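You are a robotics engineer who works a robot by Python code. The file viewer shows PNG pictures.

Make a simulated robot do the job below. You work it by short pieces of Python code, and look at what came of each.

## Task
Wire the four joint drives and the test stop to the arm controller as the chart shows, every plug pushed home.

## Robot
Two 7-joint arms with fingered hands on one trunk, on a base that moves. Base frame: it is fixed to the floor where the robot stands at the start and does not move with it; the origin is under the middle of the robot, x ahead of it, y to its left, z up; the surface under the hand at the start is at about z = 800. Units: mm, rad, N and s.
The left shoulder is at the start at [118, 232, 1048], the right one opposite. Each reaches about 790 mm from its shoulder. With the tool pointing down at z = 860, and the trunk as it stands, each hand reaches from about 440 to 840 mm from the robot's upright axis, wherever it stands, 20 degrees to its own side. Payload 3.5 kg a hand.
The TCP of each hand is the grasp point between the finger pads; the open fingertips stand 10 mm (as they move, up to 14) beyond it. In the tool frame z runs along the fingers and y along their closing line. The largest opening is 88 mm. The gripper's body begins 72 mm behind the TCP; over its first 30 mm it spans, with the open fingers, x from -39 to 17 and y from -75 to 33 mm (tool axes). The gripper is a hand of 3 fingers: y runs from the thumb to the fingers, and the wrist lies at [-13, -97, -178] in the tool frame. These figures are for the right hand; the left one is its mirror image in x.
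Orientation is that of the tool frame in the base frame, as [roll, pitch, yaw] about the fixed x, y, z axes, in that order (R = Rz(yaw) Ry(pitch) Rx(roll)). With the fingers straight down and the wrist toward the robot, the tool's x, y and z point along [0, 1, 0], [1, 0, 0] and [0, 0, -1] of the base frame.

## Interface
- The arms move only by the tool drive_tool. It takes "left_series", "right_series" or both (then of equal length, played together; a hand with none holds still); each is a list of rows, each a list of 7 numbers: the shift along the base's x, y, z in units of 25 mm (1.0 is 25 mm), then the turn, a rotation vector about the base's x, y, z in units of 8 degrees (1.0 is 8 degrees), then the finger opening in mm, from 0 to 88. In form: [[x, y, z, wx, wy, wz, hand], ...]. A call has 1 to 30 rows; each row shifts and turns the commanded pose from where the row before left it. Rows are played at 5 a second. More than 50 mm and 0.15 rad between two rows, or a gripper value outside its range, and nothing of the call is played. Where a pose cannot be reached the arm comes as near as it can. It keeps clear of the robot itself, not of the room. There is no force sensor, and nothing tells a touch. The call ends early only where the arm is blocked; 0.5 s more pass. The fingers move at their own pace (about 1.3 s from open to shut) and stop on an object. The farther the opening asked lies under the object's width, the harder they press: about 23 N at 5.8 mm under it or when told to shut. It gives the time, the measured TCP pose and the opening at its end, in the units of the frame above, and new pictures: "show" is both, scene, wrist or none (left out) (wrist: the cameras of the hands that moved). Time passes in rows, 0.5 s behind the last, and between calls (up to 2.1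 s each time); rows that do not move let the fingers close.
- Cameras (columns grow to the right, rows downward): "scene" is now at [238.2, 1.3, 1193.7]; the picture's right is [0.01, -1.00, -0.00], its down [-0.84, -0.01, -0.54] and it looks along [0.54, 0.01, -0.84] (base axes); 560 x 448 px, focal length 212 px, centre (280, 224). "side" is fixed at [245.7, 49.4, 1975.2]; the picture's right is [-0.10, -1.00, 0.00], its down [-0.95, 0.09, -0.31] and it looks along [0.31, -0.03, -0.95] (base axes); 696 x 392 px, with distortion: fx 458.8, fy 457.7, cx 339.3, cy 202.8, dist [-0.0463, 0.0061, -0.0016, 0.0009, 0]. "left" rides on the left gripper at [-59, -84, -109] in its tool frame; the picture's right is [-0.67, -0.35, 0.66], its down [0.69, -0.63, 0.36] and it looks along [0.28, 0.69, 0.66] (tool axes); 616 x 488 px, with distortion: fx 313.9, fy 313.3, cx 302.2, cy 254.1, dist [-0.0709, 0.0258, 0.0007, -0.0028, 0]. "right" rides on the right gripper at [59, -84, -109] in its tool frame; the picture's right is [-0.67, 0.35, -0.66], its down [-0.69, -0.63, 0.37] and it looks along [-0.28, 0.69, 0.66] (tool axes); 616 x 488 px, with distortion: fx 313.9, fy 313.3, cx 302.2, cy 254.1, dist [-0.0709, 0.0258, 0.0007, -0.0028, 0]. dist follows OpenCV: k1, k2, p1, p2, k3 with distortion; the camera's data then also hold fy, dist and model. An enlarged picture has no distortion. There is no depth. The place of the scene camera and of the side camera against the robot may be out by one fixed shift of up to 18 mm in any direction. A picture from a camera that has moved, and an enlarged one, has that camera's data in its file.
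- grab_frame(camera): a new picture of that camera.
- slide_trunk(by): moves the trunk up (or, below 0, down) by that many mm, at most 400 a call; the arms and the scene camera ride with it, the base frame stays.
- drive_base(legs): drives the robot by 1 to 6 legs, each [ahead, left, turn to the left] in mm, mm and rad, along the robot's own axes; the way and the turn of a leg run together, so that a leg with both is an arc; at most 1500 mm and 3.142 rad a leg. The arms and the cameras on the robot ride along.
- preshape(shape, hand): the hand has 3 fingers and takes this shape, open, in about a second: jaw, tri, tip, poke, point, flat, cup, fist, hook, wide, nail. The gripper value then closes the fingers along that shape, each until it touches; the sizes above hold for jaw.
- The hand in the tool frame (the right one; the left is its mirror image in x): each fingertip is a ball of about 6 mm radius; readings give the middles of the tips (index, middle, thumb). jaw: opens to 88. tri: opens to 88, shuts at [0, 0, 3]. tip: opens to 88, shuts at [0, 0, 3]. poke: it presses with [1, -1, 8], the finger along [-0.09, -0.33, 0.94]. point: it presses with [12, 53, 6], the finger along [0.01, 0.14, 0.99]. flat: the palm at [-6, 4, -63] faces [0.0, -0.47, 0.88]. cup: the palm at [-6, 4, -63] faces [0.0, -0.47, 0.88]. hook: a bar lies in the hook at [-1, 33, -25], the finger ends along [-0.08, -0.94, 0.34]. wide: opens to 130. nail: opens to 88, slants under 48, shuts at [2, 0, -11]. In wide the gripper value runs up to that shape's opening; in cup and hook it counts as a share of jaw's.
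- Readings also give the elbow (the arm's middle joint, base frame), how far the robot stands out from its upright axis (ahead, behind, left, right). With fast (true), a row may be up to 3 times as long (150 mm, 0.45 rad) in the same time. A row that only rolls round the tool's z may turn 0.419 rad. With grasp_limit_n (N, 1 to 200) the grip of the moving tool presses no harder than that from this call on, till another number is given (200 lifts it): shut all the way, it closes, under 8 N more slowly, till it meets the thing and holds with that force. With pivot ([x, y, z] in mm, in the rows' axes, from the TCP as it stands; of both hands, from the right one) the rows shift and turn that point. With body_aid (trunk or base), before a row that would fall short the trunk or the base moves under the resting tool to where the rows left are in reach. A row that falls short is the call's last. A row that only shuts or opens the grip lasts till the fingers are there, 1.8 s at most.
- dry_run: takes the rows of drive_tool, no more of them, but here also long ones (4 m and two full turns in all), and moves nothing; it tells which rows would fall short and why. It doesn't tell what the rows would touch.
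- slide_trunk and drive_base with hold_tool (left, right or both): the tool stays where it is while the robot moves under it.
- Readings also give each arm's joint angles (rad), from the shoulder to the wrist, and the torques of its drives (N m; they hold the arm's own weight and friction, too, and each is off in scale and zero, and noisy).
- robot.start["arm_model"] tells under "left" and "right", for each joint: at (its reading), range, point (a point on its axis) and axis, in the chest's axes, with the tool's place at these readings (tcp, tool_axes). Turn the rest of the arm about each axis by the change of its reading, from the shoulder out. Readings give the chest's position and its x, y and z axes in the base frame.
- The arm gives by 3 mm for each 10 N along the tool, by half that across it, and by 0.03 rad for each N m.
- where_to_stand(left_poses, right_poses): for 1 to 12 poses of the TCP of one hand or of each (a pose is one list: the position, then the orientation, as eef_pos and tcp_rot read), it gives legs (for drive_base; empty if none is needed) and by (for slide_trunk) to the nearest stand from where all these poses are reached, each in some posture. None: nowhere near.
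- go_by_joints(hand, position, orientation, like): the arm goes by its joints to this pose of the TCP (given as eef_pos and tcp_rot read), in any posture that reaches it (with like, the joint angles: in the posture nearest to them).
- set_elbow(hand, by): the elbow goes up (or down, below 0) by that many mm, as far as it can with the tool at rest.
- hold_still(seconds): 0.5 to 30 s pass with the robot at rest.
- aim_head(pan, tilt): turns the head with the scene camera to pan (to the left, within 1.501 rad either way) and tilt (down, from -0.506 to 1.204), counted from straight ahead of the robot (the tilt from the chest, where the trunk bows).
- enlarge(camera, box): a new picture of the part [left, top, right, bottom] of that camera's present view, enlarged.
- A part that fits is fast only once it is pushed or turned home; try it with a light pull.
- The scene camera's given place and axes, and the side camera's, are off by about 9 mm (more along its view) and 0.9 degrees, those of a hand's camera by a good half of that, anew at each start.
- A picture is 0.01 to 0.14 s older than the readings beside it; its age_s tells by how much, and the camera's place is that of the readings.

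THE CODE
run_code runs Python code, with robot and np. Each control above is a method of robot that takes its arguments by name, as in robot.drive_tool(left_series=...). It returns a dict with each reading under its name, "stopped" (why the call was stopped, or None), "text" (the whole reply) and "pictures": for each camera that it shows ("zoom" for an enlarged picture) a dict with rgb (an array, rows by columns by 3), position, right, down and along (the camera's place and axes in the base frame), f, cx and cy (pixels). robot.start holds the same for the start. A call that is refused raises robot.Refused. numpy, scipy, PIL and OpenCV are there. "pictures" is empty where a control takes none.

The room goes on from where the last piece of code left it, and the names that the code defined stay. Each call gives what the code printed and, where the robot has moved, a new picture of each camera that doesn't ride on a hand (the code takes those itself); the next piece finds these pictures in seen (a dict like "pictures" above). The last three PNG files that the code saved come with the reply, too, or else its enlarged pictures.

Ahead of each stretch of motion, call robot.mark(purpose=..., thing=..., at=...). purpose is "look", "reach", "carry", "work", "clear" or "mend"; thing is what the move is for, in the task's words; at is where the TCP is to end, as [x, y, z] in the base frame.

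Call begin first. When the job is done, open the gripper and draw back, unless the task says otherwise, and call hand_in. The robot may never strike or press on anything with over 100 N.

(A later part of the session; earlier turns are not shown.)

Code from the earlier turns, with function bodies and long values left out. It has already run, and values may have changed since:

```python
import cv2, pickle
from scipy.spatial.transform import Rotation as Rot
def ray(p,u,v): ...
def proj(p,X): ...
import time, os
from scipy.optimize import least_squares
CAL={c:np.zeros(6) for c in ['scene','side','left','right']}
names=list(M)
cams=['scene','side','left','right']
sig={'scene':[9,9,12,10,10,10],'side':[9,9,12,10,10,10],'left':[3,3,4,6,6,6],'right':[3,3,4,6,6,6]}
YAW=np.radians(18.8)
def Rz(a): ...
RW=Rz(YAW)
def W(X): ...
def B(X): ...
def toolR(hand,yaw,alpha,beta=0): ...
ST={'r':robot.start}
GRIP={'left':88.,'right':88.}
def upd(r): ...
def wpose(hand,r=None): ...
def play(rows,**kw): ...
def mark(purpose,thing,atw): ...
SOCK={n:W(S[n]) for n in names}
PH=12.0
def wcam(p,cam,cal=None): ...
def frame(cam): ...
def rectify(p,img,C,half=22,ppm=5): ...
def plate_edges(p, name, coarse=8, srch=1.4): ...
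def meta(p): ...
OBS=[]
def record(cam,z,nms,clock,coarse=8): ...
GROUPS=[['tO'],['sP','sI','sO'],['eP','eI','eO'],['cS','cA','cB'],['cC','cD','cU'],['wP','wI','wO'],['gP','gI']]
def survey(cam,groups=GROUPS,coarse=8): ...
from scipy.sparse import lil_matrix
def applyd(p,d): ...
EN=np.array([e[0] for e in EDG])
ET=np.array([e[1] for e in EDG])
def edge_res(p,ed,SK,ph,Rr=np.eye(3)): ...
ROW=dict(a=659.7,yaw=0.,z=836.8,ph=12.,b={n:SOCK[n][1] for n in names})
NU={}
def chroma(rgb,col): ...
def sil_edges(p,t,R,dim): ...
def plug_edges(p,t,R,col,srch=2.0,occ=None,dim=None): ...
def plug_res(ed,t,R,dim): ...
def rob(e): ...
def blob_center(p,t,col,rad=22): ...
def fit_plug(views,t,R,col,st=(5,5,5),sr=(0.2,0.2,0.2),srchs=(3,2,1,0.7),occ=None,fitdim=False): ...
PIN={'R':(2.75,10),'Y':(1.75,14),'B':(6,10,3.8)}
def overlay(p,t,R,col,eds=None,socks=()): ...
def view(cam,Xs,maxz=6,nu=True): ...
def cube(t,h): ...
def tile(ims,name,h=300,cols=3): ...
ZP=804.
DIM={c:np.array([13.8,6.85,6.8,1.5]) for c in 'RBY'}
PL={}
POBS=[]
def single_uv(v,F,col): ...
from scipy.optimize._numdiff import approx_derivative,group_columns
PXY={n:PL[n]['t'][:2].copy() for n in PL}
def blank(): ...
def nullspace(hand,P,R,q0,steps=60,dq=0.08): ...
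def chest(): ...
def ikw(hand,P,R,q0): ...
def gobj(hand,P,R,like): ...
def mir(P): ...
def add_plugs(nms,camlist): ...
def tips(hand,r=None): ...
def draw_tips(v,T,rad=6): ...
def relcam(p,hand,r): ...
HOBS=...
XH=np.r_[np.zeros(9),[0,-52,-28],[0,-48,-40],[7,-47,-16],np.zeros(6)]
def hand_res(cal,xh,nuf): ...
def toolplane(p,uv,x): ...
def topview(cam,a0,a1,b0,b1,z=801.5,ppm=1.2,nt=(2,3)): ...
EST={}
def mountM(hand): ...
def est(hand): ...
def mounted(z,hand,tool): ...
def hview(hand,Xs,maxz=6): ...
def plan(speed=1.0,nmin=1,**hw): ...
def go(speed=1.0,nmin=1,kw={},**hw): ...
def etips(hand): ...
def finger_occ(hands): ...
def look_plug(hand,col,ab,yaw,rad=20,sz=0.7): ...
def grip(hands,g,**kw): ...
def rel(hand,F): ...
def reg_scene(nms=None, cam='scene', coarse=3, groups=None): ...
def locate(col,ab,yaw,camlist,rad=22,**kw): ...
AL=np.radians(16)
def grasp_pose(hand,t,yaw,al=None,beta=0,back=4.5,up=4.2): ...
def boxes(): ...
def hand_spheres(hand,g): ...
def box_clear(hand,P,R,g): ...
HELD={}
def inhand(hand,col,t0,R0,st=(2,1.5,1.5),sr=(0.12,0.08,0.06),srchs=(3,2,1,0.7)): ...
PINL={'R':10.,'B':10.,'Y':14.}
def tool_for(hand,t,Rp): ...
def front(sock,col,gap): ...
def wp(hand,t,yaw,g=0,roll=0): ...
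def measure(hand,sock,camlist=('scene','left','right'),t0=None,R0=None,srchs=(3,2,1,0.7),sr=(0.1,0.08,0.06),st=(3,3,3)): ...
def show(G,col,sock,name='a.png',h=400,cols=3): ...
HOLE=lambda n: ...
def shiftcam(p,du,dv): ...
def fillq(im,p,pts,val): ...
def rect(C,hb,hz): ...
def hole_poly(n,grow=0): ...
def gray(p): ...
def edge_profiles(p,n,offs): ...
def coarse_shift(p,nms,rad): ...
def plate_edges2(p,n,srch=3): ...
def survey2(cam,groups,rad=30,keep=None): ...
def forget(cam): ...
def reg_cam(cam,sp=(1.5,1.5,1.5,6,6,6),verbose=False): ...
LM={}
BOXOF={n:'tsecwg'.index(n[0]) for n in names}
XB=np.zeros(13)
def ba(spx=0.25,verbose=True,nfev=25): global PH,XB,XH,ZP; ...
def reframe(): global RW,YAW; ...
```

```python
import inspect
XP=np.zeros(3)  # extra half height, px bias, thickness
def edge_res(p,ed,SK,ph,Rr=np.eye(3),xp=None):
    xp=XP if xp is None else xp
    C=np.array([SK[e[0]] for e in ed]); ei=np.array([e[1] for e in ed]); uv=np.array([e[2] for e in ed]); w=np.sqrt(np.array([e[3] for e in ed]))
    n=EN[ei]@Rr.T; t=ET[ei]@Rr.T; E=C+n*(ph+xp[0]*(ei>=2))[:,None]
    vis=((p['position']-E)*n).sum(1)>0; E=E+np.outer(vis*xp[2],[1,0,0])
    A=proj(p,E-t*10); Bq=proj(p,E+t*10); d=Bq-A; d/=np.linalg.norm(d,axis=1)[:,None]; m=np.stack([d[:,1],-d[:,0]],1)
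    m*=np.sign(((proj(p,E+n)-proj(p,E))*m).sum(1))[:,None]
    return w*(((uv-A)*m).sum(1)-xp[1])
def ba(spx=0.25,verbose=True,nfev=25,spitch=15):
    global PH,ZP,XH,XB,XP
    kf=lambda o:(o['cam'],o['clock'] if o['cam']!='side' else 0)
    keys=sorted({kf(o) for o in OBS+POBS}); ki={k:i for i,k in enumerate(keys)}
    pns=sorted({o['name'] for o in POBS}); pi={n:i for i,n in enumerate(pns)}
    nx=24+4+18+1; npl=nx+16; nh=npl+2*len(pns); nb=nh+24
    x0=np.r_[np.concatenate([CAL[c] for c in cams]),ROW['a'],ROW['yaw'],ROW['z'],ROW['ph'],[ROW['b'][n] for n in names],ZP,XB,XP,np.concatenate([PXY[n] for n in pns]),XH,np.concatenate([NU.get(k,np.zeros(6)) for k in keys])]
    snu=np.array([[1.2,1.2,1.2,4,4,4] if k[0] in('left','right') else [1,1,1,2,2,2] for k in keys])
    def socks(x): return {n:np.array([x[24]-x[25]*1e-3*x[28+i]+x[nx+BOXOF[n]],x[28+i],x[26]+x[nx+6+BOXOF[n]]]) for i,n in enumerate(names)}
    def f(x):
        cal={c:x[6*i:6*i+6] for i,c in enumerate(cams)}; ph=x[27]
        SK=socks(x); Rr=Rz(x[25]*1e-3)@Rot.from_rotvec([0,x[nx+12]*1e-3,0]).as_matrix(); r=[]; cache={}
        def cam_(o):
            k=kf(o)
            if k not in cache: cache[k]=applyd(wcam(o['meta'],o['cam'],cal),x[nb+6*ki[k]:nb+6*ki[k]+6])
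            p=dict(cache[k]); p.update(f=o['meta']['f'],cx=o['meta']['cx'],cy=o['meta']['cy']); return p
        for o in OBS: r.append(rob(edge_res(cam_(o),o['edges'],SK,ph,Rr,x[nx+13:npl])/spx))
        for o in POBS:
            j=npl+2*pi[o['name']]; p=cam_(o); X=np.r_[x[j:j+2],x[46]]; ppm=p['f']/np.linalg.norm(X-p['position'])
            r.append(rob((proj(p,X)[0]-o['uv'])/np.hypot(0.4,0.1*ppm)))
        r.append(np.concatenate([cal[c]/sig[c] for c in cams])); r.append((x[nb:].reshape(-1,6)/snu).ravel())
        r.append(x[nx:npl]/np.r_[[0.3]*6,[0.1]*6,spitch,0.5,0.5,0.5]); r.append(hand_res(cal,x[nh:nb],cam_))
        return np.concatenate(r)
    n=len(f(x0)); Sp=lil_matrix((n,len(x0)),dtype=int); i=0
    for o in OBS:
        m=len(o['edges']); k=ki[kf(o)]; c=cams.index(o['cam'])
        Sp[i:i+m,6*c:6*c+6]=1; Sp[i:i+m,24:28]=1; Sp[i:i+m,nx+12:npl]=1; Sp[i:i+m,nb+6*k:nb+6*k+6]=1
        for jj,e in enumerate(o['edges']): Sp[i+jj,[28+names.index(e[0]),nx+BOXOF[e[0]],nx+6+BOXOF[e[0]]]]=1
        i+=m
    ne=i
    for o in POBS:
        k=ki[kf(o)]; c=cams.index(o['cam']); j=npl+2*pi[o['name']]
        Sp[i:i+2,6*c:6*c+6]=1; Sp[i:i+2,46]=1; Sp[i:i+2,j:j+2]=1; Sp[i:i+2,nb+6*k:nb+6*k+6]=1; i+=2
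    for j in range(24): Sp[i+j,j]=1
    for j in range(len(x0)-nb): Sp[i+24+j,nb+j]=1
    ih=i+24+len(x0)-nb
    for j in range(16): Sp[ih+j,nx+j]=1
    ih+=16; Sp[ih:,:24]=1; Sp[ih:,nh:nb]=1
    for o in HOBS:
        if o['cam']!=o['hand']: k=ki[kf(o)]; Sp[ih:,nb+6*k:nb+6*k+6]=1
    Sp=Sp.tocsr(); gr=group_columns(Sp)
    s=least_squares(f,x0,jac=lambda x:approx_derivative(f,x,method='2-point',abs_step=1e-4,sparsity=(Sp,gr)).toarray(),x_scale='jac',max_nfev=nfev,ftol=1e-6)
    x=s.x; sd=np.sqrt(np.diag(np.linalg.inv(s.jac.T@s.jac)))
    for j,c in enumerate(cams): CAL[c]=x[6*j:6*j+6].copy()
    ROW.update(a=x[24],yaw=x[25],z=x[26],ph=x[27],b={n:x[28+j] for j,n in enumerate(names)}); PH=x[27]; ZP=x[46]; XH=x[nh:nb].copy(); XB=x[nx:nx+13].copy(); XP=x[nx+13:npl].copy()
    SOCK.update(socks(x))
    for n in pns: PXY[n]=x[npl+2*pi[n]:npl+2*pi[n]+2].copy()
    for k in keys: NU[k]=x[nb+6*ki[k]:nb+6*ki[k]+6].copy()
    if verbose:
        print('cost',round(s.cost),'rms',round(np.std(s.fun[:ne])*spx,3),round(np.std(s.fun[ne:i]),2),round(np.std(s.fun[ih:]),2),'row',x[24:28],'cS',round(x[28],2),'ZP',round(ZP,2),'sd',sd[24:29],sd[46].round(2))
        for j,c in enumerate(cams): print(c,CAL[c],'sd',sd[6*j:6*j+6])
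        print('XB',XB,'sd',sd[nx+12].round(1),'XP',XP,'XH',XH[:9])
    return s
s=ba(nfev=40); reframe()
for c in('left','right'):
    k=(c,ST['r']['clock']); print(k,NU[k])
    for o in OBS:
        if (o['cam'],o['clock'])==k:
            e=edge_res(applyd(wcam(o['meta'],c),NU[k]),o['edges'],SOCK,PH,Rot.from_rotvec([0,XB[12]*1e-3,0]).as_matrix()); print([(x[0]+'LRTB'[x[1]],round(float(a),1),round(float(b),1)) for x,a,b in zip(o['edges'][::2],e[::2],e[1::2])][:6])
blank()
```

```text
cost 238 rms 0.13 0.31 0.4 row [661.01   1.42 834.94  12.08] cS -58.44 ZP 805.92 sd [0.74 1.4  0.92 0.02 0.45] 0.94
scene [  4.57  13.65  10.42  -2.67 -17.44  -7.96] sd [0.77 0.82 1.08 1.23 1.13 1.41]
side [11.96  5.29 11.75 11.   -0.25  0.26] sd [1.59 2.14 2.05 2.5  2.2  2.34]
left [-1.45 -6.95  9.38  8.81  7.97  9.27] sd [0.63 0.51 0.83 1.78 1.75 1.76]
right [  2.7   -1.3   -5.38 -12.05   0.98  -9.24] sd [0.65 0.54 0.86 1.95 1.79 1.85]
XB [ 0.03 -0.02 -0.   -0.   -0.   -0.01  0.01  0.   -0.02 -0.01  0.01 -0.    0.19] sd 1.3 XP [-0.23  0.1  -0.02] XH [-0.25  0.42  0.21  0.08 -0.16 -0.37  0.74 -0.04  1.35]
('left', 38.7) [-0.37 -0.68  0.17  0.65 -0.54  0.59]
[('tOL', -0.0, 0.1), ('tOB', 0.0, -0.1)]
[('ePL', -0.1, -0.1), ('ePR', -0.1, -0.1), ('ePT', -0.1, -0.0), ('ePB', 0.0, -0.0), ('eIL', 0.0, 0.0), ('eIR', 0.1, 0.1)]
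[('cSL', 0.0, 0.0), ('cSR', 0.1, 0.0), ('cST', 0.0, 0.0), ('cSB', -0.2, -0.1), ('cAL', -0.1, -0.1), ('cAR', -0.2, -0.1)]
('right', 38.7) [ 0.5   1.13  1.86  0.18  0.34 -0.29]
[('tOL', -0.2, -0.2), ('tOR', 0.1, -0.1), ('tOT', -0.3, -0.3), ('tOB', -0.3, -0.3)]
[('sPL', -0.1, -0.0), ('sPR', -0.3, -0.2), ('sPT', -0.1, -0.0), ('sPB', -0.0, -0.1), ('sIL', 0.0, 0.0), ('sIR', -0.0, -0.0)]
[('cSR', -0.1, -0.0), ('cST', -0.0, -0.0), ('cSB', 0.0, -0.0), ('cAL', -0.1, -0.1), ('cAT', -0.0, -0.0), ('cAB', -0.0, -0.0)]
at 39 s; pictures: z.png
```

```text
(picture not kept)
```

```python
SNU={'scene':[1,1,1,2,2,2],'side':[.2,.2,.2,.2,.2,.2],'left':[1.1,1.1,1.1,2.5,2.5,2.5],'right':[1.1,1.1,1.1,2.5,2.5,2.5]}
def camR(p): return np.stack([p['right'],p['down'],p['along']],1)
def stop_obs(cam): 
    k=(cam,ST['r']['clock']); return [o for o in OBS if (o['cam'],o['clock'])==k]
ORDER=sum(GROUPS,[])
def register(cam,near,rad=14,span=130,force=False):
    if force: forget(cam)
    have={e[0] for o in stop_obs(cam) for e in o['edges']}|TRIED.get((cam,ST['r']['clock']),set())
    p=frame(cam); pw=wcam(p,cam); todo=[]
    for g in GROUPS:
        g=[n for n in g if min(abs(SOCK[n][1]-b) for b in near)<span and n not in have]
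        if not g: continue
        dist=np.linalg.norm(SOCK[g[0]]-pw['position'])
        todo+=[g] if dist>230 else [[n] for n in g]
    TRIED.setdefault((cam,ST['r']['clock']),set()).update(sum(todo,[]))
    vs=[]
    for g in todo:
        v=view(cam,np.array([SOCK[n]+[0,sb*16,sz*16] for n in g for sb in(-1,1) for sz in(-1,1)]),nu=False)
        if v is not None: vs.append((g,v))
    old=stop_obs(cam); k=(cam,ST['r']['clock']); new=[]
    for it in range(2):
        new=[]
        for g,v in vs:
            q=applyd(v,NU[k]) if k in NU else v
            if k not in NU or it==0:
                ppm=q['f']/np.linalg.norm(SOCK[g[0]]-q['position']); q=shiftcam(q,*coarse_shift(q,g,int(np.clip(3.0*ppm,8,30))))
            ed=sum([plate_edges2(q,n) for n in g],[])
            if len(ed)>=2: new.append(dict(cam=cam,clock=k[1],meta=meta(v['raw']),edges=ed))
        ob=old+new
        f=lambda d,sc: np.concatenate([rob(edge_res(applyd(wcam(o['meta'],cam),d),o['edges'],SOCK,PH)/sc) for o in ob]+[d/np.array(SNU[cam])])
        x=np.zeros(6)
        for sc in(3,1,0.3): s=least_squares(f,x,args=(sc,)); x=s.x
        NU[k]=x
    for o in new:
        e=abs(edge_res(applyd(wcam(o['meta'],cam),x),o['edges'],SOCK,PH)).reshape(-1,2).max(1)
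        o['edges']=[a for a,ok in zip(o['edges'],np.repeat(e<1.0,2)) if ok]
        if o['edges']: OBS.append(o)
    return x,sorted({e[0] for o in stop_obs(cam) for e in o['edges']},key=ORDER.index)
TRIED={}
def overlay(p,t,R,col,eds=None,socks=(),gam=0.75):
    im=np.ascontiguousarray((255*(p['rgb']/255.)**gam).astype(np.uint8)); dim=DIM[col]
    def ln(A,c):
        uv=proj(p,A)-.5; cv2.polylines(im,[np.round(uv*16).astype(np.int32)],False,c,1,cv2.LINE_AA,4)
    for eid,E,d,m,hl in sil_edges(p,t,R,dim): ln(np.array([E+m*dim[3]-d*hl,E+m*dim[3]+d*hl])@R.T+t,(0,255,0))
    pn_=PIN[col]; L=14+PINL[col]
    if col=='B':
        ring=np.array([[L,a*pn_[0],b*pn_[2]] for a,b in[(1,1),(1,-1),(-1,-1),(-1,1),(1,1)]]); ln(ring@R.T+t,(255,0,255))
    else:
        m=np.cross(R[:,0],p['position']-t); m/=np.linalg.norm(m); a=t+R[:,0]*14; b=t+R[:,0]*L; r=pn_[0]
        ln(np.array([a+m*r,b+m*r,b-m*r,a-m*r]),(255,0,255))
    for e in eds or []:
        uv=proj(p,e[1]+e[2]*200)[0]; cv2.circle(im,(int(uv[0]),int(uv[1])),2,(255,255,255),-1)
    for n in socks:
        A=rect(SOCK[n],PH,PH+XP[0]); ln(np.r_[A,A[:1]],(0,255,255))
    return im
def measure(hand,sock,camlist=('scene','left','right'),srchs=(2.5,1.5,0.8,0.6),sr=(0.08,0.08,0.08),st=(3,3,3),t0=None,R0=None,keep=True):
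    H=HELD[hand]; col=H['col']; P,R=est(hand); dim=DIM[col]; clock=ST['r']['clock']
    t0=P+R@H['t'] if t0 is None else t0; R0=R@H['R'] if R0 is None else R0
    base=[];info=[]
    for c in camlist:
        if c!='side': info.append((c,register(c,[SOCK[sock][1]],span=130 if c!=hand else 110)[1]))
        Xs=np.concatenate([cube(t0,[16,9,9]),cube(SOCK[sock],[0,13,13])]) if c!=hand else cube(t0,[16,10,10])
        v=view(c,Xs,nu=False)
        if v is not None: base.append(v)
    nc=len(base); key=lambda v:(v['cam'],clock if v['cam']!='side' else 0)
    x=np.r_[np.zeros(6),np.concatenate([NU.get(key(v),np.zeros(6)) for v in base])]
    obs=[[(wcam(o['meta'],v['cam']),o['edges']) for o in stop_obs(v['cam'])] if v['cam']!='side' else [] for v in base]
    # start from the own camera's idea of where the plug is
    for i,v in enumerate(base):
        if v['cam']==hand:
            q=applyd(v,x[6+6*i:12+6*i]); m=mounted(v['raw'],hand,(P,R)); Rd=camR(q)@camR(m).T; t0=q['position']+Rd@(t0-m['position']); R0=Rd@R0
    for sr_ in srchs:
        t=t0+x[:3]; Rp=R0@Rot.from_rotvec(x[3:6]).as_matrix(); eds=[]
        for i,v in enumerate(base):
            q=applyd(v,x[6+6*i:12+6*i]); ed=plug_edges(q,t,Rp,col,sr_); v['ch'+col]=q['ch'+col]; Rc=camR(q); eds.append([(e[0],Rc.T@e[2],e[3],e[4]) for e in ed])
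        sc=max(1,sr_*4-2)
        def parts(y):
            t=t0+y[:3]; Rp=R0@Rot.from_rotvec(y[3:6]).as_matrix(); a=[];b=[]
            for i,v in enumerate(base):
                d=y[6+6*i:12+6*i]; q=applyd(v,d); Rc=camR(q)
                if eds[i]: a.append(rob(plug_res([(e[0],q['position'],Rc@e[1],e[2],e[3]) for e in eds[i]],t,Rp,dim)/sc))
                b+=[rob(edge_res(applyd(m,d),ed,SOCK,PH)/0.3) for m,ed in obs[i]]; b.append(d/(np.array(SNU[v['cam']]) if v['cam']!='side' else np.array([1,1,1,1,1,1.])))
            return np.concatenate(a) if a else np.zeros(0),np.concatenate(b+[y[:3]/st,y[3:6]/sr])
        s=least_squares(lambda y:np.concatenate(parts(y)),x,x_scale=np.r_[1,1,1,.03,.03,.03,np.ones(6*nc)],ftol=1e-4); x=s.x
    C=np.linalg.inv(s.jac.T@s.jac); t=t0+x[:3]; Rp=R0@Rot.from_rotvec(x[3:6]).as_matrix(); L=14+PINL[col]
    Jt=np.zeros((3,len(x))); Jt[:,:3]=np.eye(3); Jt[:,3:6]=np.stack([Rp@np.cross(e,[L,0,0]) for e in np.eye(3)],1)
    vs=[applyd(v,x[6+6*i:12+6*i]) for i,v in enumerate(base)]
    G=dict(t=t,R=Rp,tip=t+Rp[:,0]*L,views=vs,eds=[[(e[0],q['position'],camR(q)@e[1],e[2],e[3]) for e in ed] for q,ed in zip(vs,eds)],hand=hand,sock=sock,col=col)
    G['err']=G['tip']-SOCK[sock]; G['rv']=Rot.from_matrix(Rp).as_rotvec(); G['tool']=(P,R)
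    for i,v in enumerate(base):
        if v['cam']==hand:
            m=mounted(v['raw'],hand,(np.zeros(3),np.eye(3))); Rt=camR(vs[i])@camR(m).T; G['tool']=(vs[i]['position']-Rt@m['position'],Rt)
    Pt,Rt=G['tool']; G['rel']=(Rt.T@(t-Pt),Rt.T@Rp)
    if keep: H['t'],H['R']=G['rel']
    print(hand,sock,'tip-socket',G['err'],'+-',np.sqrt(np.diag(Jt@C@Jt.T)),'rpy',np.degrees(G['rv']),'+-',np.degrees(np.sqrt(np.diag(C)[3:6])),'n',[len(e)//2 for e in eds],'rms',round(float(np.std(parts(x)[0])),2))
    print('   in hand',G['rel'][0],np.degrees(Rot.from_matrix(toolR(hand,0,AL)@G['rel'][1]).as_rotvec()),'tool',Pt,'vs read',Pt-P,info)
    return G
def crop(im,p,X,half):
    uv=proj(p,X)[0]; ppm=p['f']/((X-p['position'])@p['along']); h=half*ppm; s=200/h
    return cv2.warpAffine(im,np.array([[s,0,200-s*(uv[0]-.5)],[0,s,200-s*(uv[1]-.5)]]),(400,400),flags=cv2.INTER_CUBIC)
def panels(G):
    out=[]
    for v,e in zip(G['views'],G['eds']):
        X=G['t'] if v['cam']==G['hand'] else (G['t']-G['R'][:,0]*14+SOCK[G['sock']])/2; half=20 if v['cam']==G['hand'] else 34
        uv=proj(v,X)[0]; s=200/(half*v['f']/((X-v['position'])@v['along']))
        q=dict(v); q['rgb']=crop(v['rgb'],v,X,half); q['f']=v['f']*s; q['cx']=200.5+(v['cx']-uv[0])*s; q['cy']=200.5+(v['cy']-uv[1])*s
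        out.append(overlay(q,G['t'],G['R'],G['col'],e,[G['sock']]))
    return out
t_=time.time()
GL=measure('left','tO'); GR=measure('right','cS'); print(time.time()-t_); tile(panels(GL)+panels(GR),'a.png',h=400)
```

```text
left tO tip-socket [-14.97   3.12  -0.29] +- [0.13 0.51 0.28] rpy [-2.14 -4.83 10.43] +- [1.35 0.49 0.85] n [4, 4, 3] rms 0.35
   in hand [ 0.21 -0.48  5.46] [-1.01 -3.14 11.36] tool [616.76 284.04 837.56] vs read [ 0.63 -0.02 -0.2 ] [('scene', ['sP', 'sI', 'sO', 'eP', 'eI', 'eO', 'cB', 'cC', 'wP']), ('left', ['tO', 'eP', 'eI', 'eO', 'cS', 'cA', 'cB', 'cC']), ('right', ['tO', 'sP', 'sI', 'sO', 'cS', 'cA'])]
right cS tip-socket [-9.09  1.03  1.52] +- [0.08 0.34 0.26] rpy [-0.42 -3.07 -1.08] +- [1.24 0.5  0.56] n [4, 3, 4] rms 0.25
   in hand [-5.58 -1.32  5.46] [-3.12 -0.83 -2.42] tool [616.93 -56.85 838.44] vs read [ 1.39  0.6  -1.36] [('scene', ['sP', 'sI', 'sO', 'eP', 'eI', 'eO', 'cS', 'cA', 'cB', 'cC', 'wP']), ('left', ['tO', 'eP', 'eI', 'eO', 'cS', 'cA', 'cB', 'cC']), ('right', ['tO', 'sP', 'sI', 'sO', 'cS', 'cA'])]
30.548349380493164
at 39 s; pictures: a.png
```

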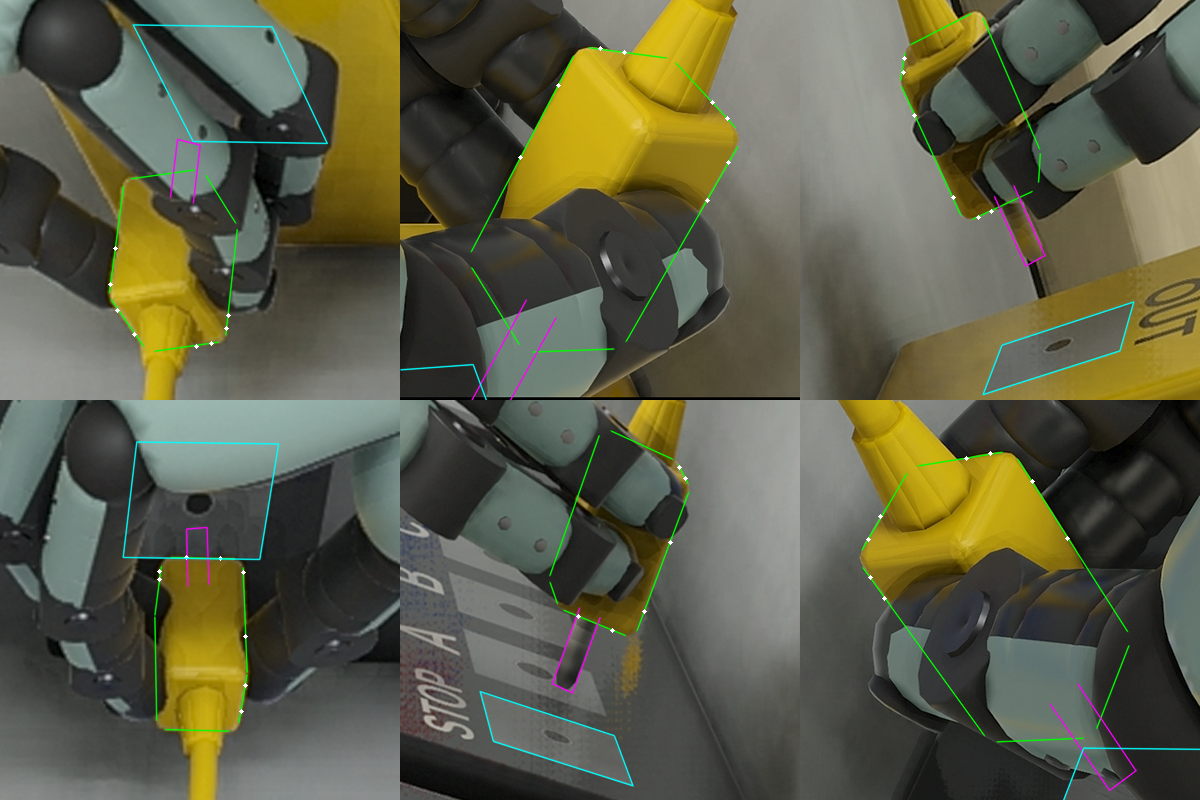

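```python
def aim(G,gap,roll=None,dyz=(0,0),frac=1.0):
    # tool target (in the frame of the readings) that puts the plug square, its tip 'gap' before the hole
    hand=G['hand']; col=G['col']; L=14+PINL[col]
    rl=0 if col=='B' else (G['rv'][0] if roll is None else roll)
    Rp=Rot.from_rotvec([rl,0,0]).as_matrix(); dR=Rot.from_rotvec(frac*Rot.from_matrix(Rp@G['R'].T).as_rotvec()).as_matrix()
    tip=SOCK[G['sock']]+[-gap,*dyz]; Pt,Rt=G['tool']; Pn=tip+dR@(Pt-G['tip'])
    P,R=est(hand); return P+(Pn-Pt),dR@R
for G in(GL,GR):
    P,R=aim(G,-14); H=hand_spheres(G['hand'],8); X=H[:,:3]@R.T+P
    print(G['hand'],box_clear(G['hand'],P,R,8),'button',(np.linalg.norm(X-[714,288,900],axis=1)-H[:,3]-22).min())
mark('carry','yellow cable to STOP OUT and CONTROLLER STOP',aim(GL,3)[0])
r=go(speed=0.3,nmin=3,left=[(*aim(GL,3),0)],right=[(*aim(GR,3),0)])
GL=measure('left','tO'); GR=measure('right','cS'); tile(panels(GL)+panels(GR),'a.png',h=400)
```

```text
left 2.6 button 36.44546184233877
right 7.0 button 297.90754612951156
left err [ 1.52  0.92 -0.73] [0.21 0.03 0.04] g 7.4 q567 [2.604, -1.7, -1.176]
right err [-1.22 -0.99 -1.16] [-0.18 -0.09 -0.12] g 5.7 q567 [1.932, -1.4, -0.565]
left tO tip-socket [-0.59  0.27 -1.12] +- [0.15 0.62 0.32] rpy [-0.24  0.09 -2.05] +- [1.75 0.54 0.88] n [4, 4, 3] rms 0.26
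   in hand [ 1.35 -0.32  5.62] [ 0.67 -2.85  9.41] tool [629.89 287.98 839.05] vs read [ 0.44  0.71 -0.66] [('scene', ['sP', 'sI']), ('left', ['tO']), ('right', ['tO', 'sP', 'sI'])]
right cS tip-socket [-4.46 -0.93 -1.2 ] +- [0.08 0.36 0.27] rpy [-1.39 -0.47 -0.62] +- [1.19 0.51 0.59] n [4, 3, 4] rms 0.48
   in hand [-5.65 -1.27  5.53] [-3.9  -1.07 -2.92] tool [621.6  -59.19 837.38] vs read [ 1.05  0.94 -1.62] [('scene', ['sP', 'sI', 'eI', 'eO', 'cS', 'cA', 'cB', 'cC']), ('left', ['tO', 'eI', 'eO', 'cS', 'cA', 'cB', 'cC']), ('right', ['tO', 'sP', 'sI', 'cS', 'cA'])]
at 40 s; pictures: scene, side, a.png
```

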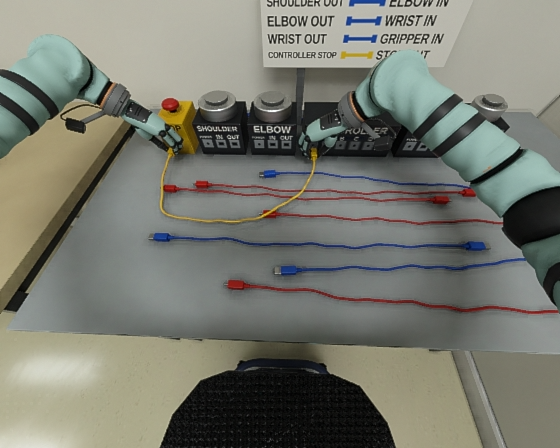

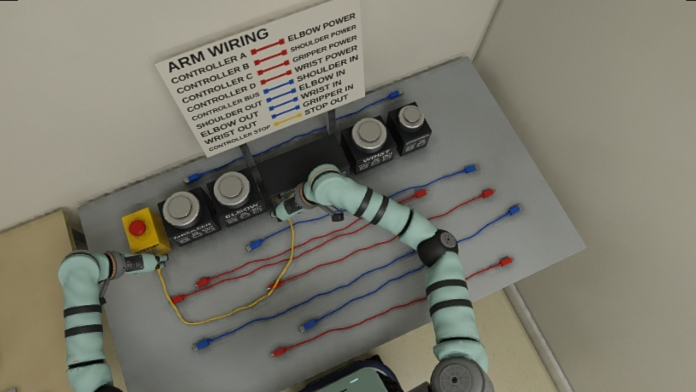

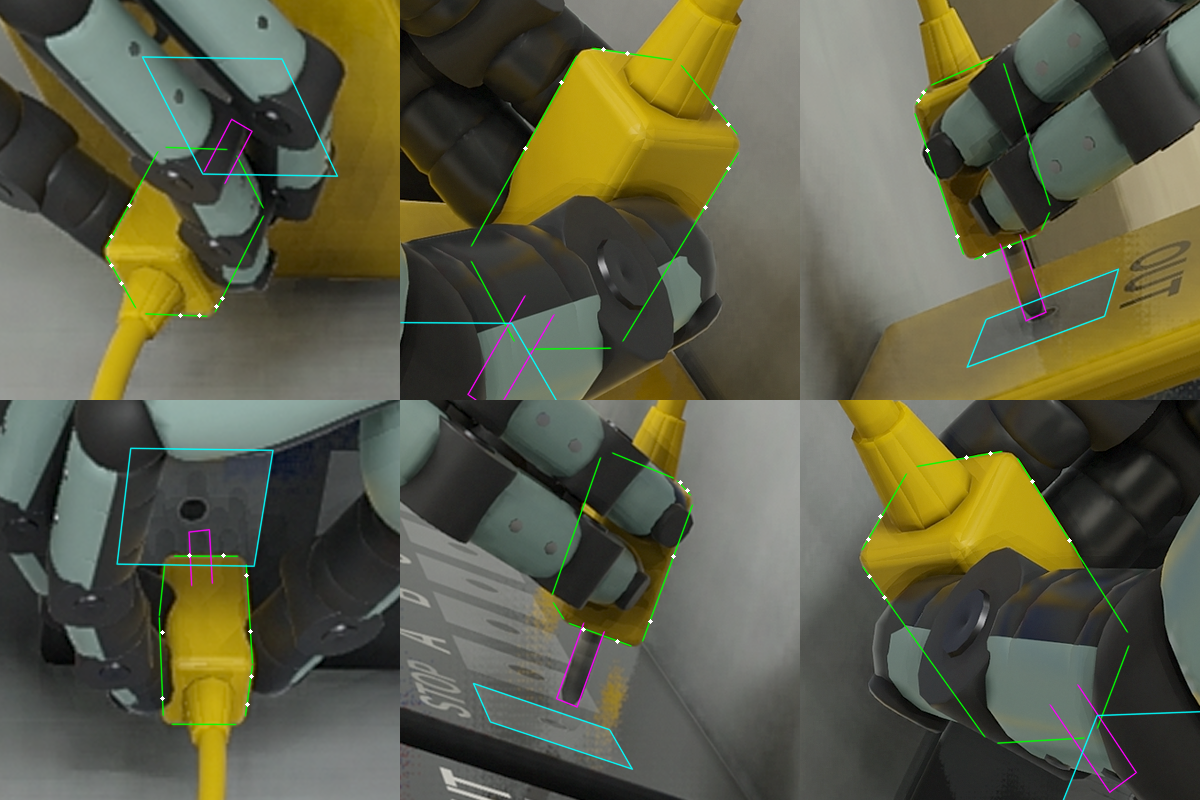

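```python
LOG=[]
def rel_rows(steps,g):
    # steps: list of (shift in work frame, rotvec in work frame)
    return [[float(x) for x in [*(B(d)/25),*(B(w)/np.radians(8)),g]] for d,w in steps]
def push_steps(G,depth,lat=True,step=3.0,rot=True):
    hand=G['hand']; gap=-G['err'][0]; P,R=est(hand); out=[]; Z3=np.zeros(3)
    if lat:
        g2=max(gap,1.5) if gap<3 else max(2.0,gap-3)
        if gap<0: g2=gap
        Pn,Rn_=aim(G,g2,frac=1.0 if rot else 0.0); w=Rot.from_matrix(Rn_@R.T).as_rotvec()
        out+=[((Pn-P)*0.6,w*0.6),((Pn-P)*0.4,w*0.4)]; gap=g2
    tot=gap+depth; n=max(1,int(np.ceil(abs(tot)/step))); out+=[(np.array([tot/n,0,0]),Z3)]*n
    return out
def push(Gs,depth,g=0,**kw):
    st={G['hand']:push_steps(G,depth if np.isscalar(depth) else depth[G['hand']],**kw) for G in Gs}; N=max(len(s) for s in st.values()); Z3=np.zeros(3)
    rows={h:rel_rows(s+[(Z3,Z3)]*(N-len(s)),g) for h,s in st.items()}
    before={h:est(h)[0] for h in st}; r=play(rows)
    for h,s in st.items():
        d=sum(x[0] for x in s); print(h,'asked',d,'moved',est(h)[0]-before[h],'g',r[h+'_gripper_width'],'tq',np.array(r[h+'_joint torques']))
    return r
print(ST['r']['left_joint torques'],ST['r']['right_joint torques'])
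mark('work','yellow plugs into STOP OUT and CONTROLLER STOP',aim(GL,-14)[0])
r=push([GL,GR],4)
GL=measure('left','tO'); GR=measure('right','cS'); tile(panels(GL)+panels(GR),'a.png',h=400)
```

```text
[21.39, 5.26, 4.53, 0.68, 0.12, 0.22, 0.1] [14.46, 4.84, 5.33, 2.13, 0.21, 0.39, 0.02]
left asked [ 4.56 -1.37  1.07] moved [ 2.66 -0.71  0.79] g 8.1 tq [22.94  5.67  5.14 -0.3  -0.25  0.76 -0.18]
right asked [8.48 0.56 1.49] moved [7.43 0.68 0.95] g 5.7 tq [15.36  4.54  5.18  1.86  0.16  0.32  0.01]
left tO tip-socket [-0.1  -4.59 -2.24] +- [0.14 0.41 0.33] rpy [ 1.36  3.8  -8.07] +- [1.58 0.54 0.67] n [4, 4, 2] rms 0.28
   in hand [-1.27  1.28  4.66] [2.32 1.03 1.51] tool [633.68 287.06 839.4 ] vs read [ 1.58  0.49 -1.1 ] [('scene', ['sP', 'sI']), ('left', ['tO']), ('right', ['tO', 'sP', 'sI'])]
right cS tip-socket [ 2.14 -0.33  0.17] +- [0.08 0.37 0.26] rpy [-1.62 -0.57  0.77] +- [1.23 0.49 0.6 ] n [4, 4, 4] rms 0.52
   in hand [-5.82 -1.08  5.58] [-4.12 -1.67 -2.02] tool [628.07 -59.54 838.78] vs read [ 0.09 -0.09 -1.17] [('scene', ['sP', 'sI', 'eI', 'eO', 'cS', 'cA', 'cB', 'cC']), ('left', ['tO', 'eI', 'eO', 'cS', 'cA', 'cB']), ('right', ['tO', 'sP', 'sI', 'cS', 'cA'])]
at 42 s; pictures: scene, side, a.png
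```

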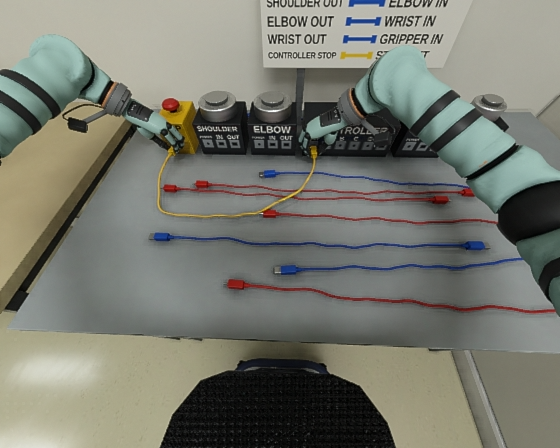

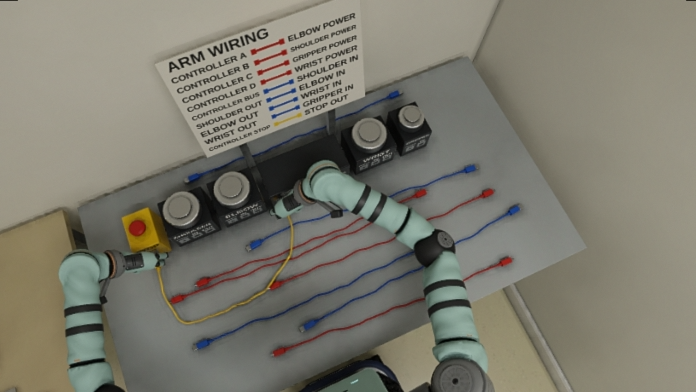

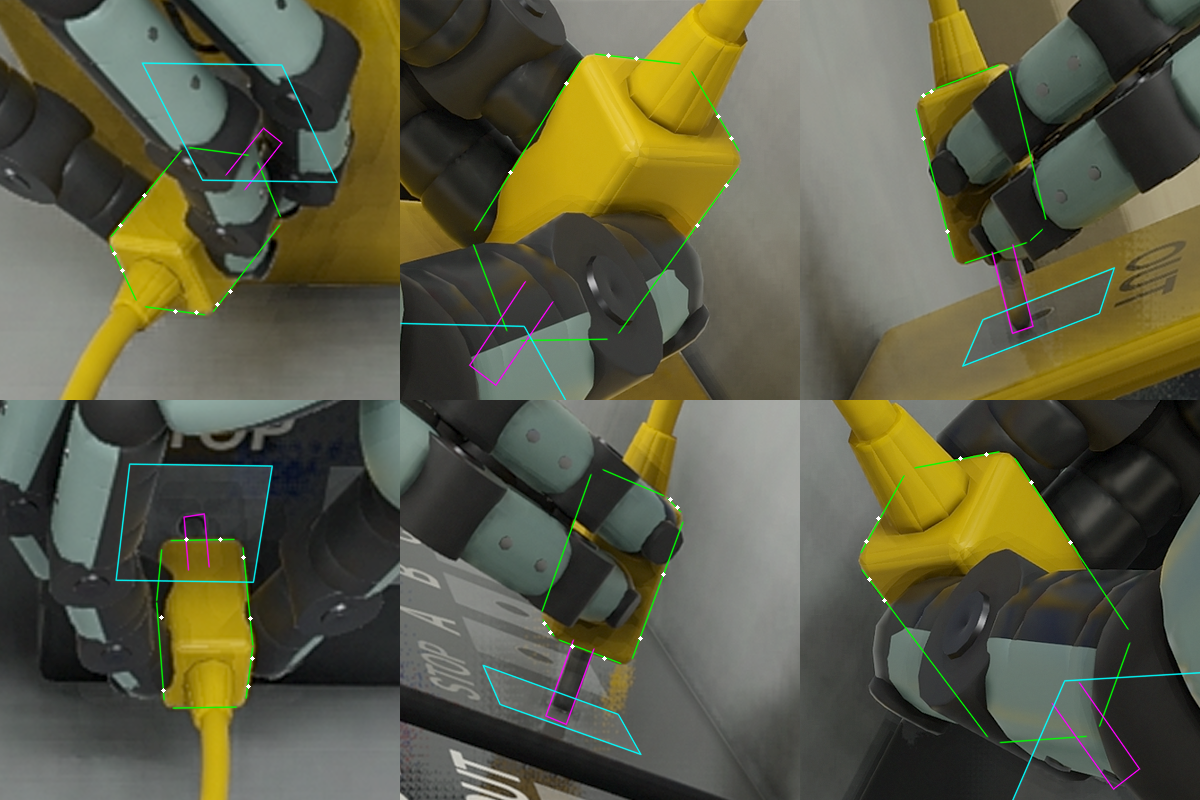

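```python
CMD={h:[est(h)[0].copy(),est(h)[1].copy()] for h in('left','right')}
def play(rows,**kw):
    N=len(next(iter(rows.values())))
    for i in range(0,N,30):
        r=upd(robot.drive_tool(**{h+'_series':v[i:i+30] for h,v in rows.items()},**kw))
        for h,v in rows.items():
            GRIP[h]=v[min(i+30,N)-1][6]
            for rr in v[i:i+30]:
                CMD[h][0]=CMD[h][0]+W(rr[:3])*25; CMD[h][1]=Rot.from_rotvec(W(rr[3:6])*np.radians(8)).as_matrix()@CMD[h][1]
        if r['stopped']: print('STOPPED',r['stopped']); break
    for h in('left','right'): LOG.append((r['clock'],h,CMD[h][0].copy(),wpose(h)[0],est(h)[0],h in rows))
    print('read-cmd',{h:(est(h)[0]-CMD[h][0]).round(1).tolist() for h in CMD})
    return r
Z3=np.zeros(3)
P,R=est('left'); Pn,Rn_=aim(GL,3.0,frac=0.8); w=Rot.from_matrix(Rn_@R.T).as_rotvec(); d=Pn-P; back=np.array([d[0]-1.2,0,0]); d[0]=0
rows={'left':rel_rows([(back*0.7,Z3),(back*0.3+d*0.3,w*0.3),(d*0.4,w*0.4),(d*0.3,w*0.3),(Z3,Z3)],0),
      'right':rel_rows([(np.array([2.6,0.15,0]),Z3)]*2+[(np.array([2.4,0,0]),Z3)]*3,0)}
mark('work','yellow plug into CONTROLLER STOP; left one aimed anew',aim(GR,-14)[0])
r=play(rows); print(r['left_joint torques'],r['right_joint torques'])
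GL=measure('left','tO'); GR=measure('right','cS'); tile(panels(GL)+panels(GR),'a.png',h=400)
```

```text
read-cmd {'left': [2.0, -0.8, -1.8], 'right': [-1.5, 1.8, -1.0]}
[20.29, 5.57, 5.08, 0.59, 0.11, 0.18, 0.09] [16.1, 6.16, 5.79, 0.97, -0.77, 0.84, -0.23]
left tO tip-socket [-2.12 -2.39 -0.93] +- [0.14 0.52 0.31] rpy [ 4.16  0.32 -6.2 ] +- [1.17 0.54 0.76] n [4, 4, 4] rms 0.41
   in hand [0.34 0.79 5.03] [ 4.89  0.81 -2.78] tool [629.39 287.98 839.01] vs read [ 0.15  0.73 -0.4 ] [('scene', ['sP', 'sI']), ('left', ['tO']), ('right', ['tO', 'sP', 'sI'])]
right cS tip-socket [12.33 -0.07  0.13] +- [0.09 0.33 0.26] rpy [ 0.14 -1.39 -1.34] +- [1.1  0.48 0.56] n [4, 3, 4] rms 0.36
   in hand [-4.49 -1.23  5.18] [-2.35 -2.78 -4.61] tool [639.65 -58.07 838.31] vs read [ 0.76 -0.67 -0.6 ] [('scene', ['sP', 'sI', 'eI', 'eO', 'cS', 'cA', 'cB', 'cC']), ('left', ['tO', 'eI', 'eO', 'cS']), ('right', ['tO', 'sP', 'sI', 'cS', 'cA'])]
at 44 s; pictures: scene, side, a.png
```

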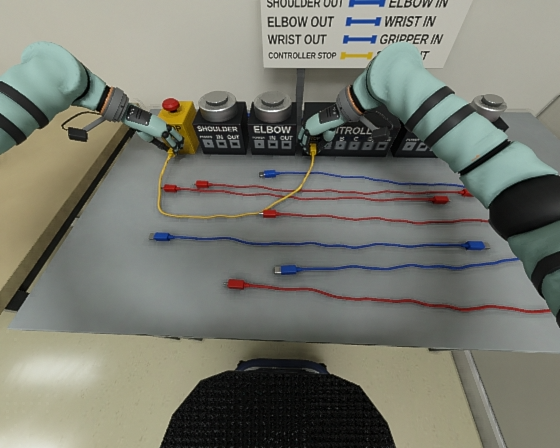

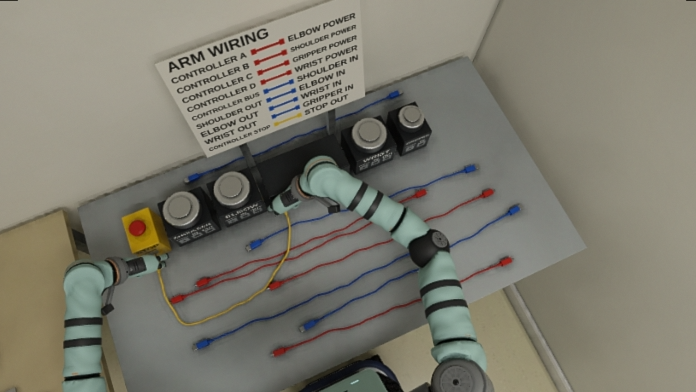

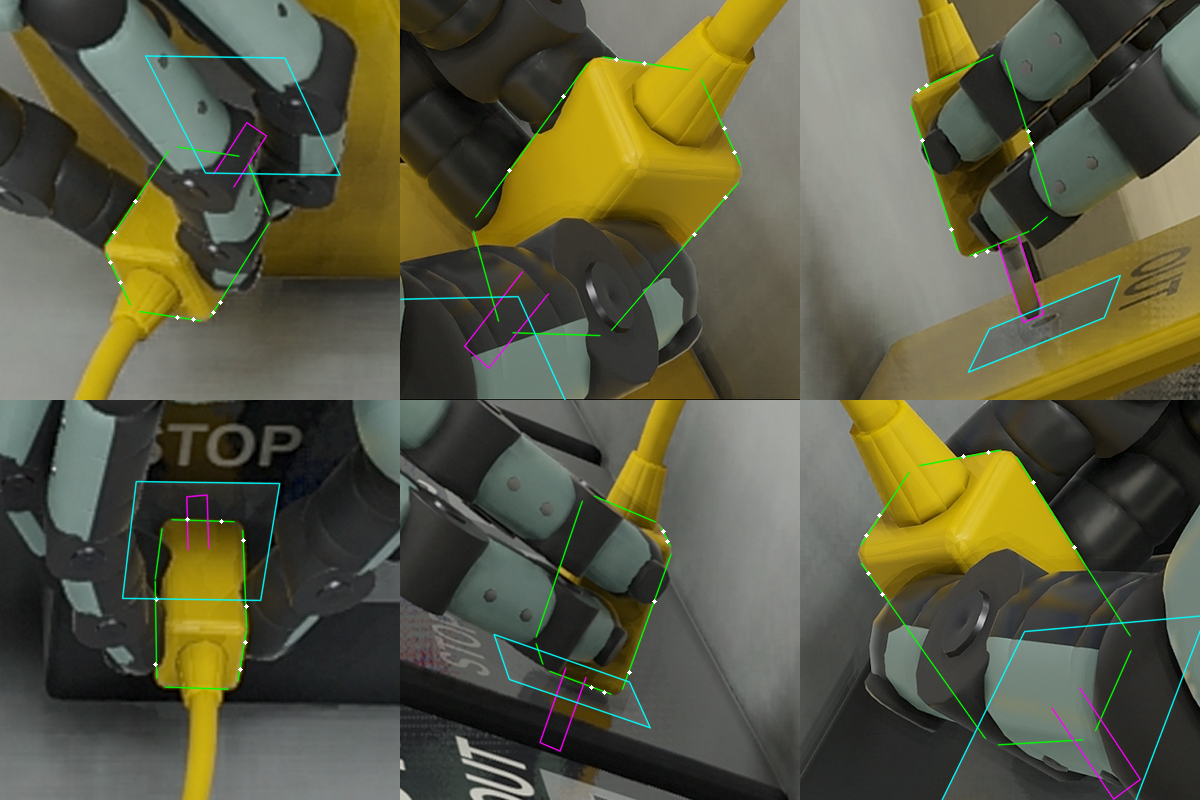

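```python
print(ST['r']['left_fingertips'],ST['r']['right_fingertips'])
d=np.array([-0.2,-GL['err'][1],-GL['err'][2]])
rows={'left':rel_rows([(d*0.6,Z3),(d*0.4,Z3),(Z3,Z3)],0),'right':rel_rows([(np.array([1.5,0,0]),Z3)]*2+[(Z3,Z3)],0)}
r=play(rows); print(r['left_joint torques'],r['right_joint torques'])
GL=measure('left','tO'); GR=measure('right','cS'); tile(panels(GL)+panels(GR),'a.png',h=400)
```

```text
[[-4.7, 7.0, 2.8], [9.6, 10.1, 2.5], [0.2, -10.5, 1.9]] [[4.2, 9.4, 3.1], [-9.3, 9.0, 2.5], [0.2, -11.2, 3.2]]
read-cmd {'left': [0.9, -0.4, -0.2], 'right': [-2.1, 0.1, -0.3]}
[20.38, 5.43, 5.18, 1.07, 0.13, 0.21, 0.08] [17.13, 6.88, 6.3, 0.12, -1.49, 1.29, -0.45]
left tO tip-socket [-2.49  1.83  1.61] +- [0.13 0.51 0.29] rpy [ 3.19 -0.84 -3.84] +- [1.07 0.53 0.74] n [4, 4, 4] rms 0.39
   in hand [0.59 0.74 5.28] [ 3.93 -0.45 -0.85] tool [628.61 291.03 841.1 ] vs read [ 0.66  0.94 -0.86] [('scene', ['tO', 'sP', 'sI']), ('left', ['tO']), ('right', ['tO', 'sP', 'sI'])]
right cS tip-socket [13.77 -0.28 -0.02] +- [0.1  0.32 0.27] rpy [-0.85 -0.07 -1.21] +- [1.12 0.52 0.54] n [4, 2, 4] rms 0.34
   in hand [-3.85 -1.32  4.99] [-3.31 -1.51 -4.62] tool [641.75 -58.22 838.79] vs read [ 0.51  0.82 -0.9 ] [('scene', ['tO', 'sP', 'sI', 'eI', 'eO', 'cS', 'cA', 'cB', 'cC']), ('left', ['tO', 'eI', 'eO', 'cS']), ('right', ['tO', 'sP', 'sI', 'cS', 'cA'])]
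at 45 s; pictures: scene, side, a.png
```

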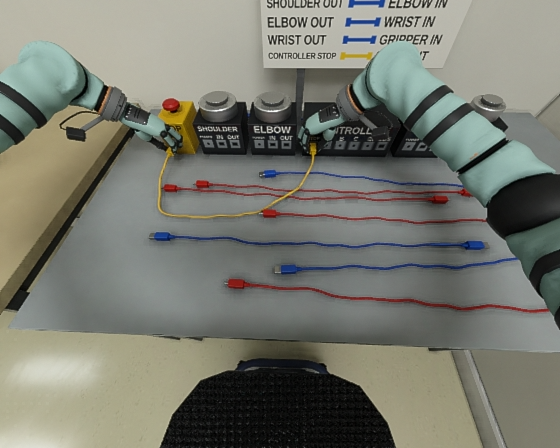

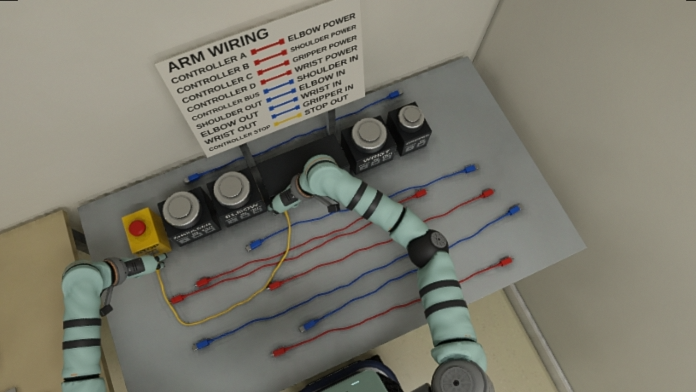

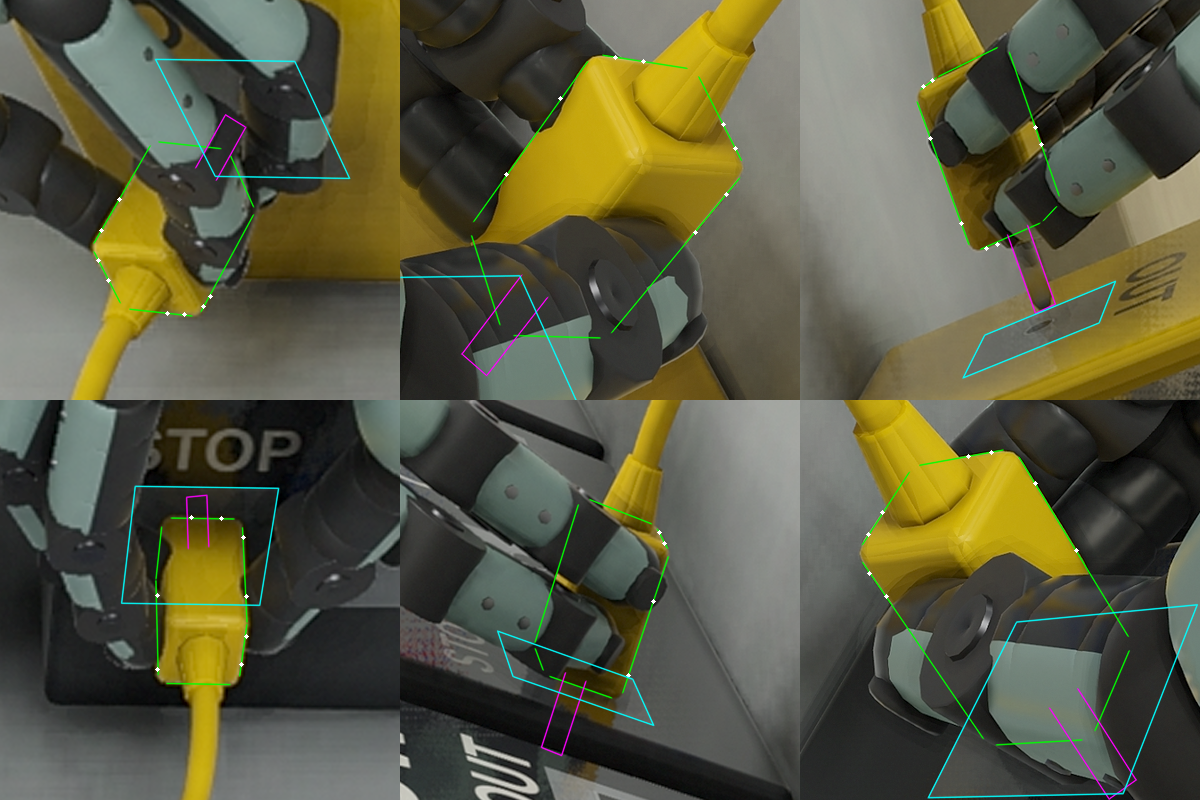

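```python
d=np.array([0.3,-GL['err'][1],-GL['err'][2]])
rows={'left':rel_rows([(d*0.6,Z3),(d*0.4,Z3),(Z3,Z3),(Z3,Z3)],0),'right':rel_rows([(np.array([-1.6,0,0]),Z3)]*2+[(Z3,Z3)]*2,0)}
mark('work','light pull on the yellow plug in CONTROLLER STOP; left pin aimed',est('right')[0])
r=play(rows); print(r['left_joint torques'],r['right_joint torques'])
GL=measure('left','tO'); GR=measure('right','cS'); tile(panels(GL)+panels(GR),'a.png',h=400)
```

```text
read-cmd {'left': [3.0, -1.2, -0.7], 'right': [-0.6, 0.8, -1.0]}
[19.49, 6.12, 5.33, 0.97, 0.14, 0.23, 0.08] [14.85, 4.7, 5.21, 1.51, -0.62, 0.93, -0.23]
left tO tip-socket [-0.62 -0.64  0.1 ] +- [0.13 0.51 0.29] rpy [ 3.09 -0.88 -3.58] +- [1.08 0.53 0.74] n [4, 4, 4] rms 0.4
   in hand [0.45 0.43 4.88] [ 3.85 -0.55 -0.45] tool [630.71 288.11 839.23] vs read [ 0.3   0.7  -0.59] [('scene', ['sP', 'sI']), ('left', ['tO']), ('right', ['tO', 'sP', 'sI'])]
right cS tip-socket [13.81 -0.23  0.07] +- [0.11 0.32 0.26] rpy [-0.51 -0.49 -0.9 ] +- [1.11 0.5  0.54] n [4, 2, 4] rms 0.29
   in hand [-4.74 -1.38  4.92] [-3.02 -1.84 -4.14] tool [640.93 -58.28 838.38] vs read [ 1.34  0.1  -0.56] [('scene', ['sP', 'sI', 'eI', 'eO', 'cS', 'cA', 'cB', 'cC']), ('left', ['tO', 'eI', 'eO', 'cS']), ('right', ['tO', 'sP', 'sI', 'cS', 'cA'])]
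at 46 s; pictures: scene, side, a.png
```

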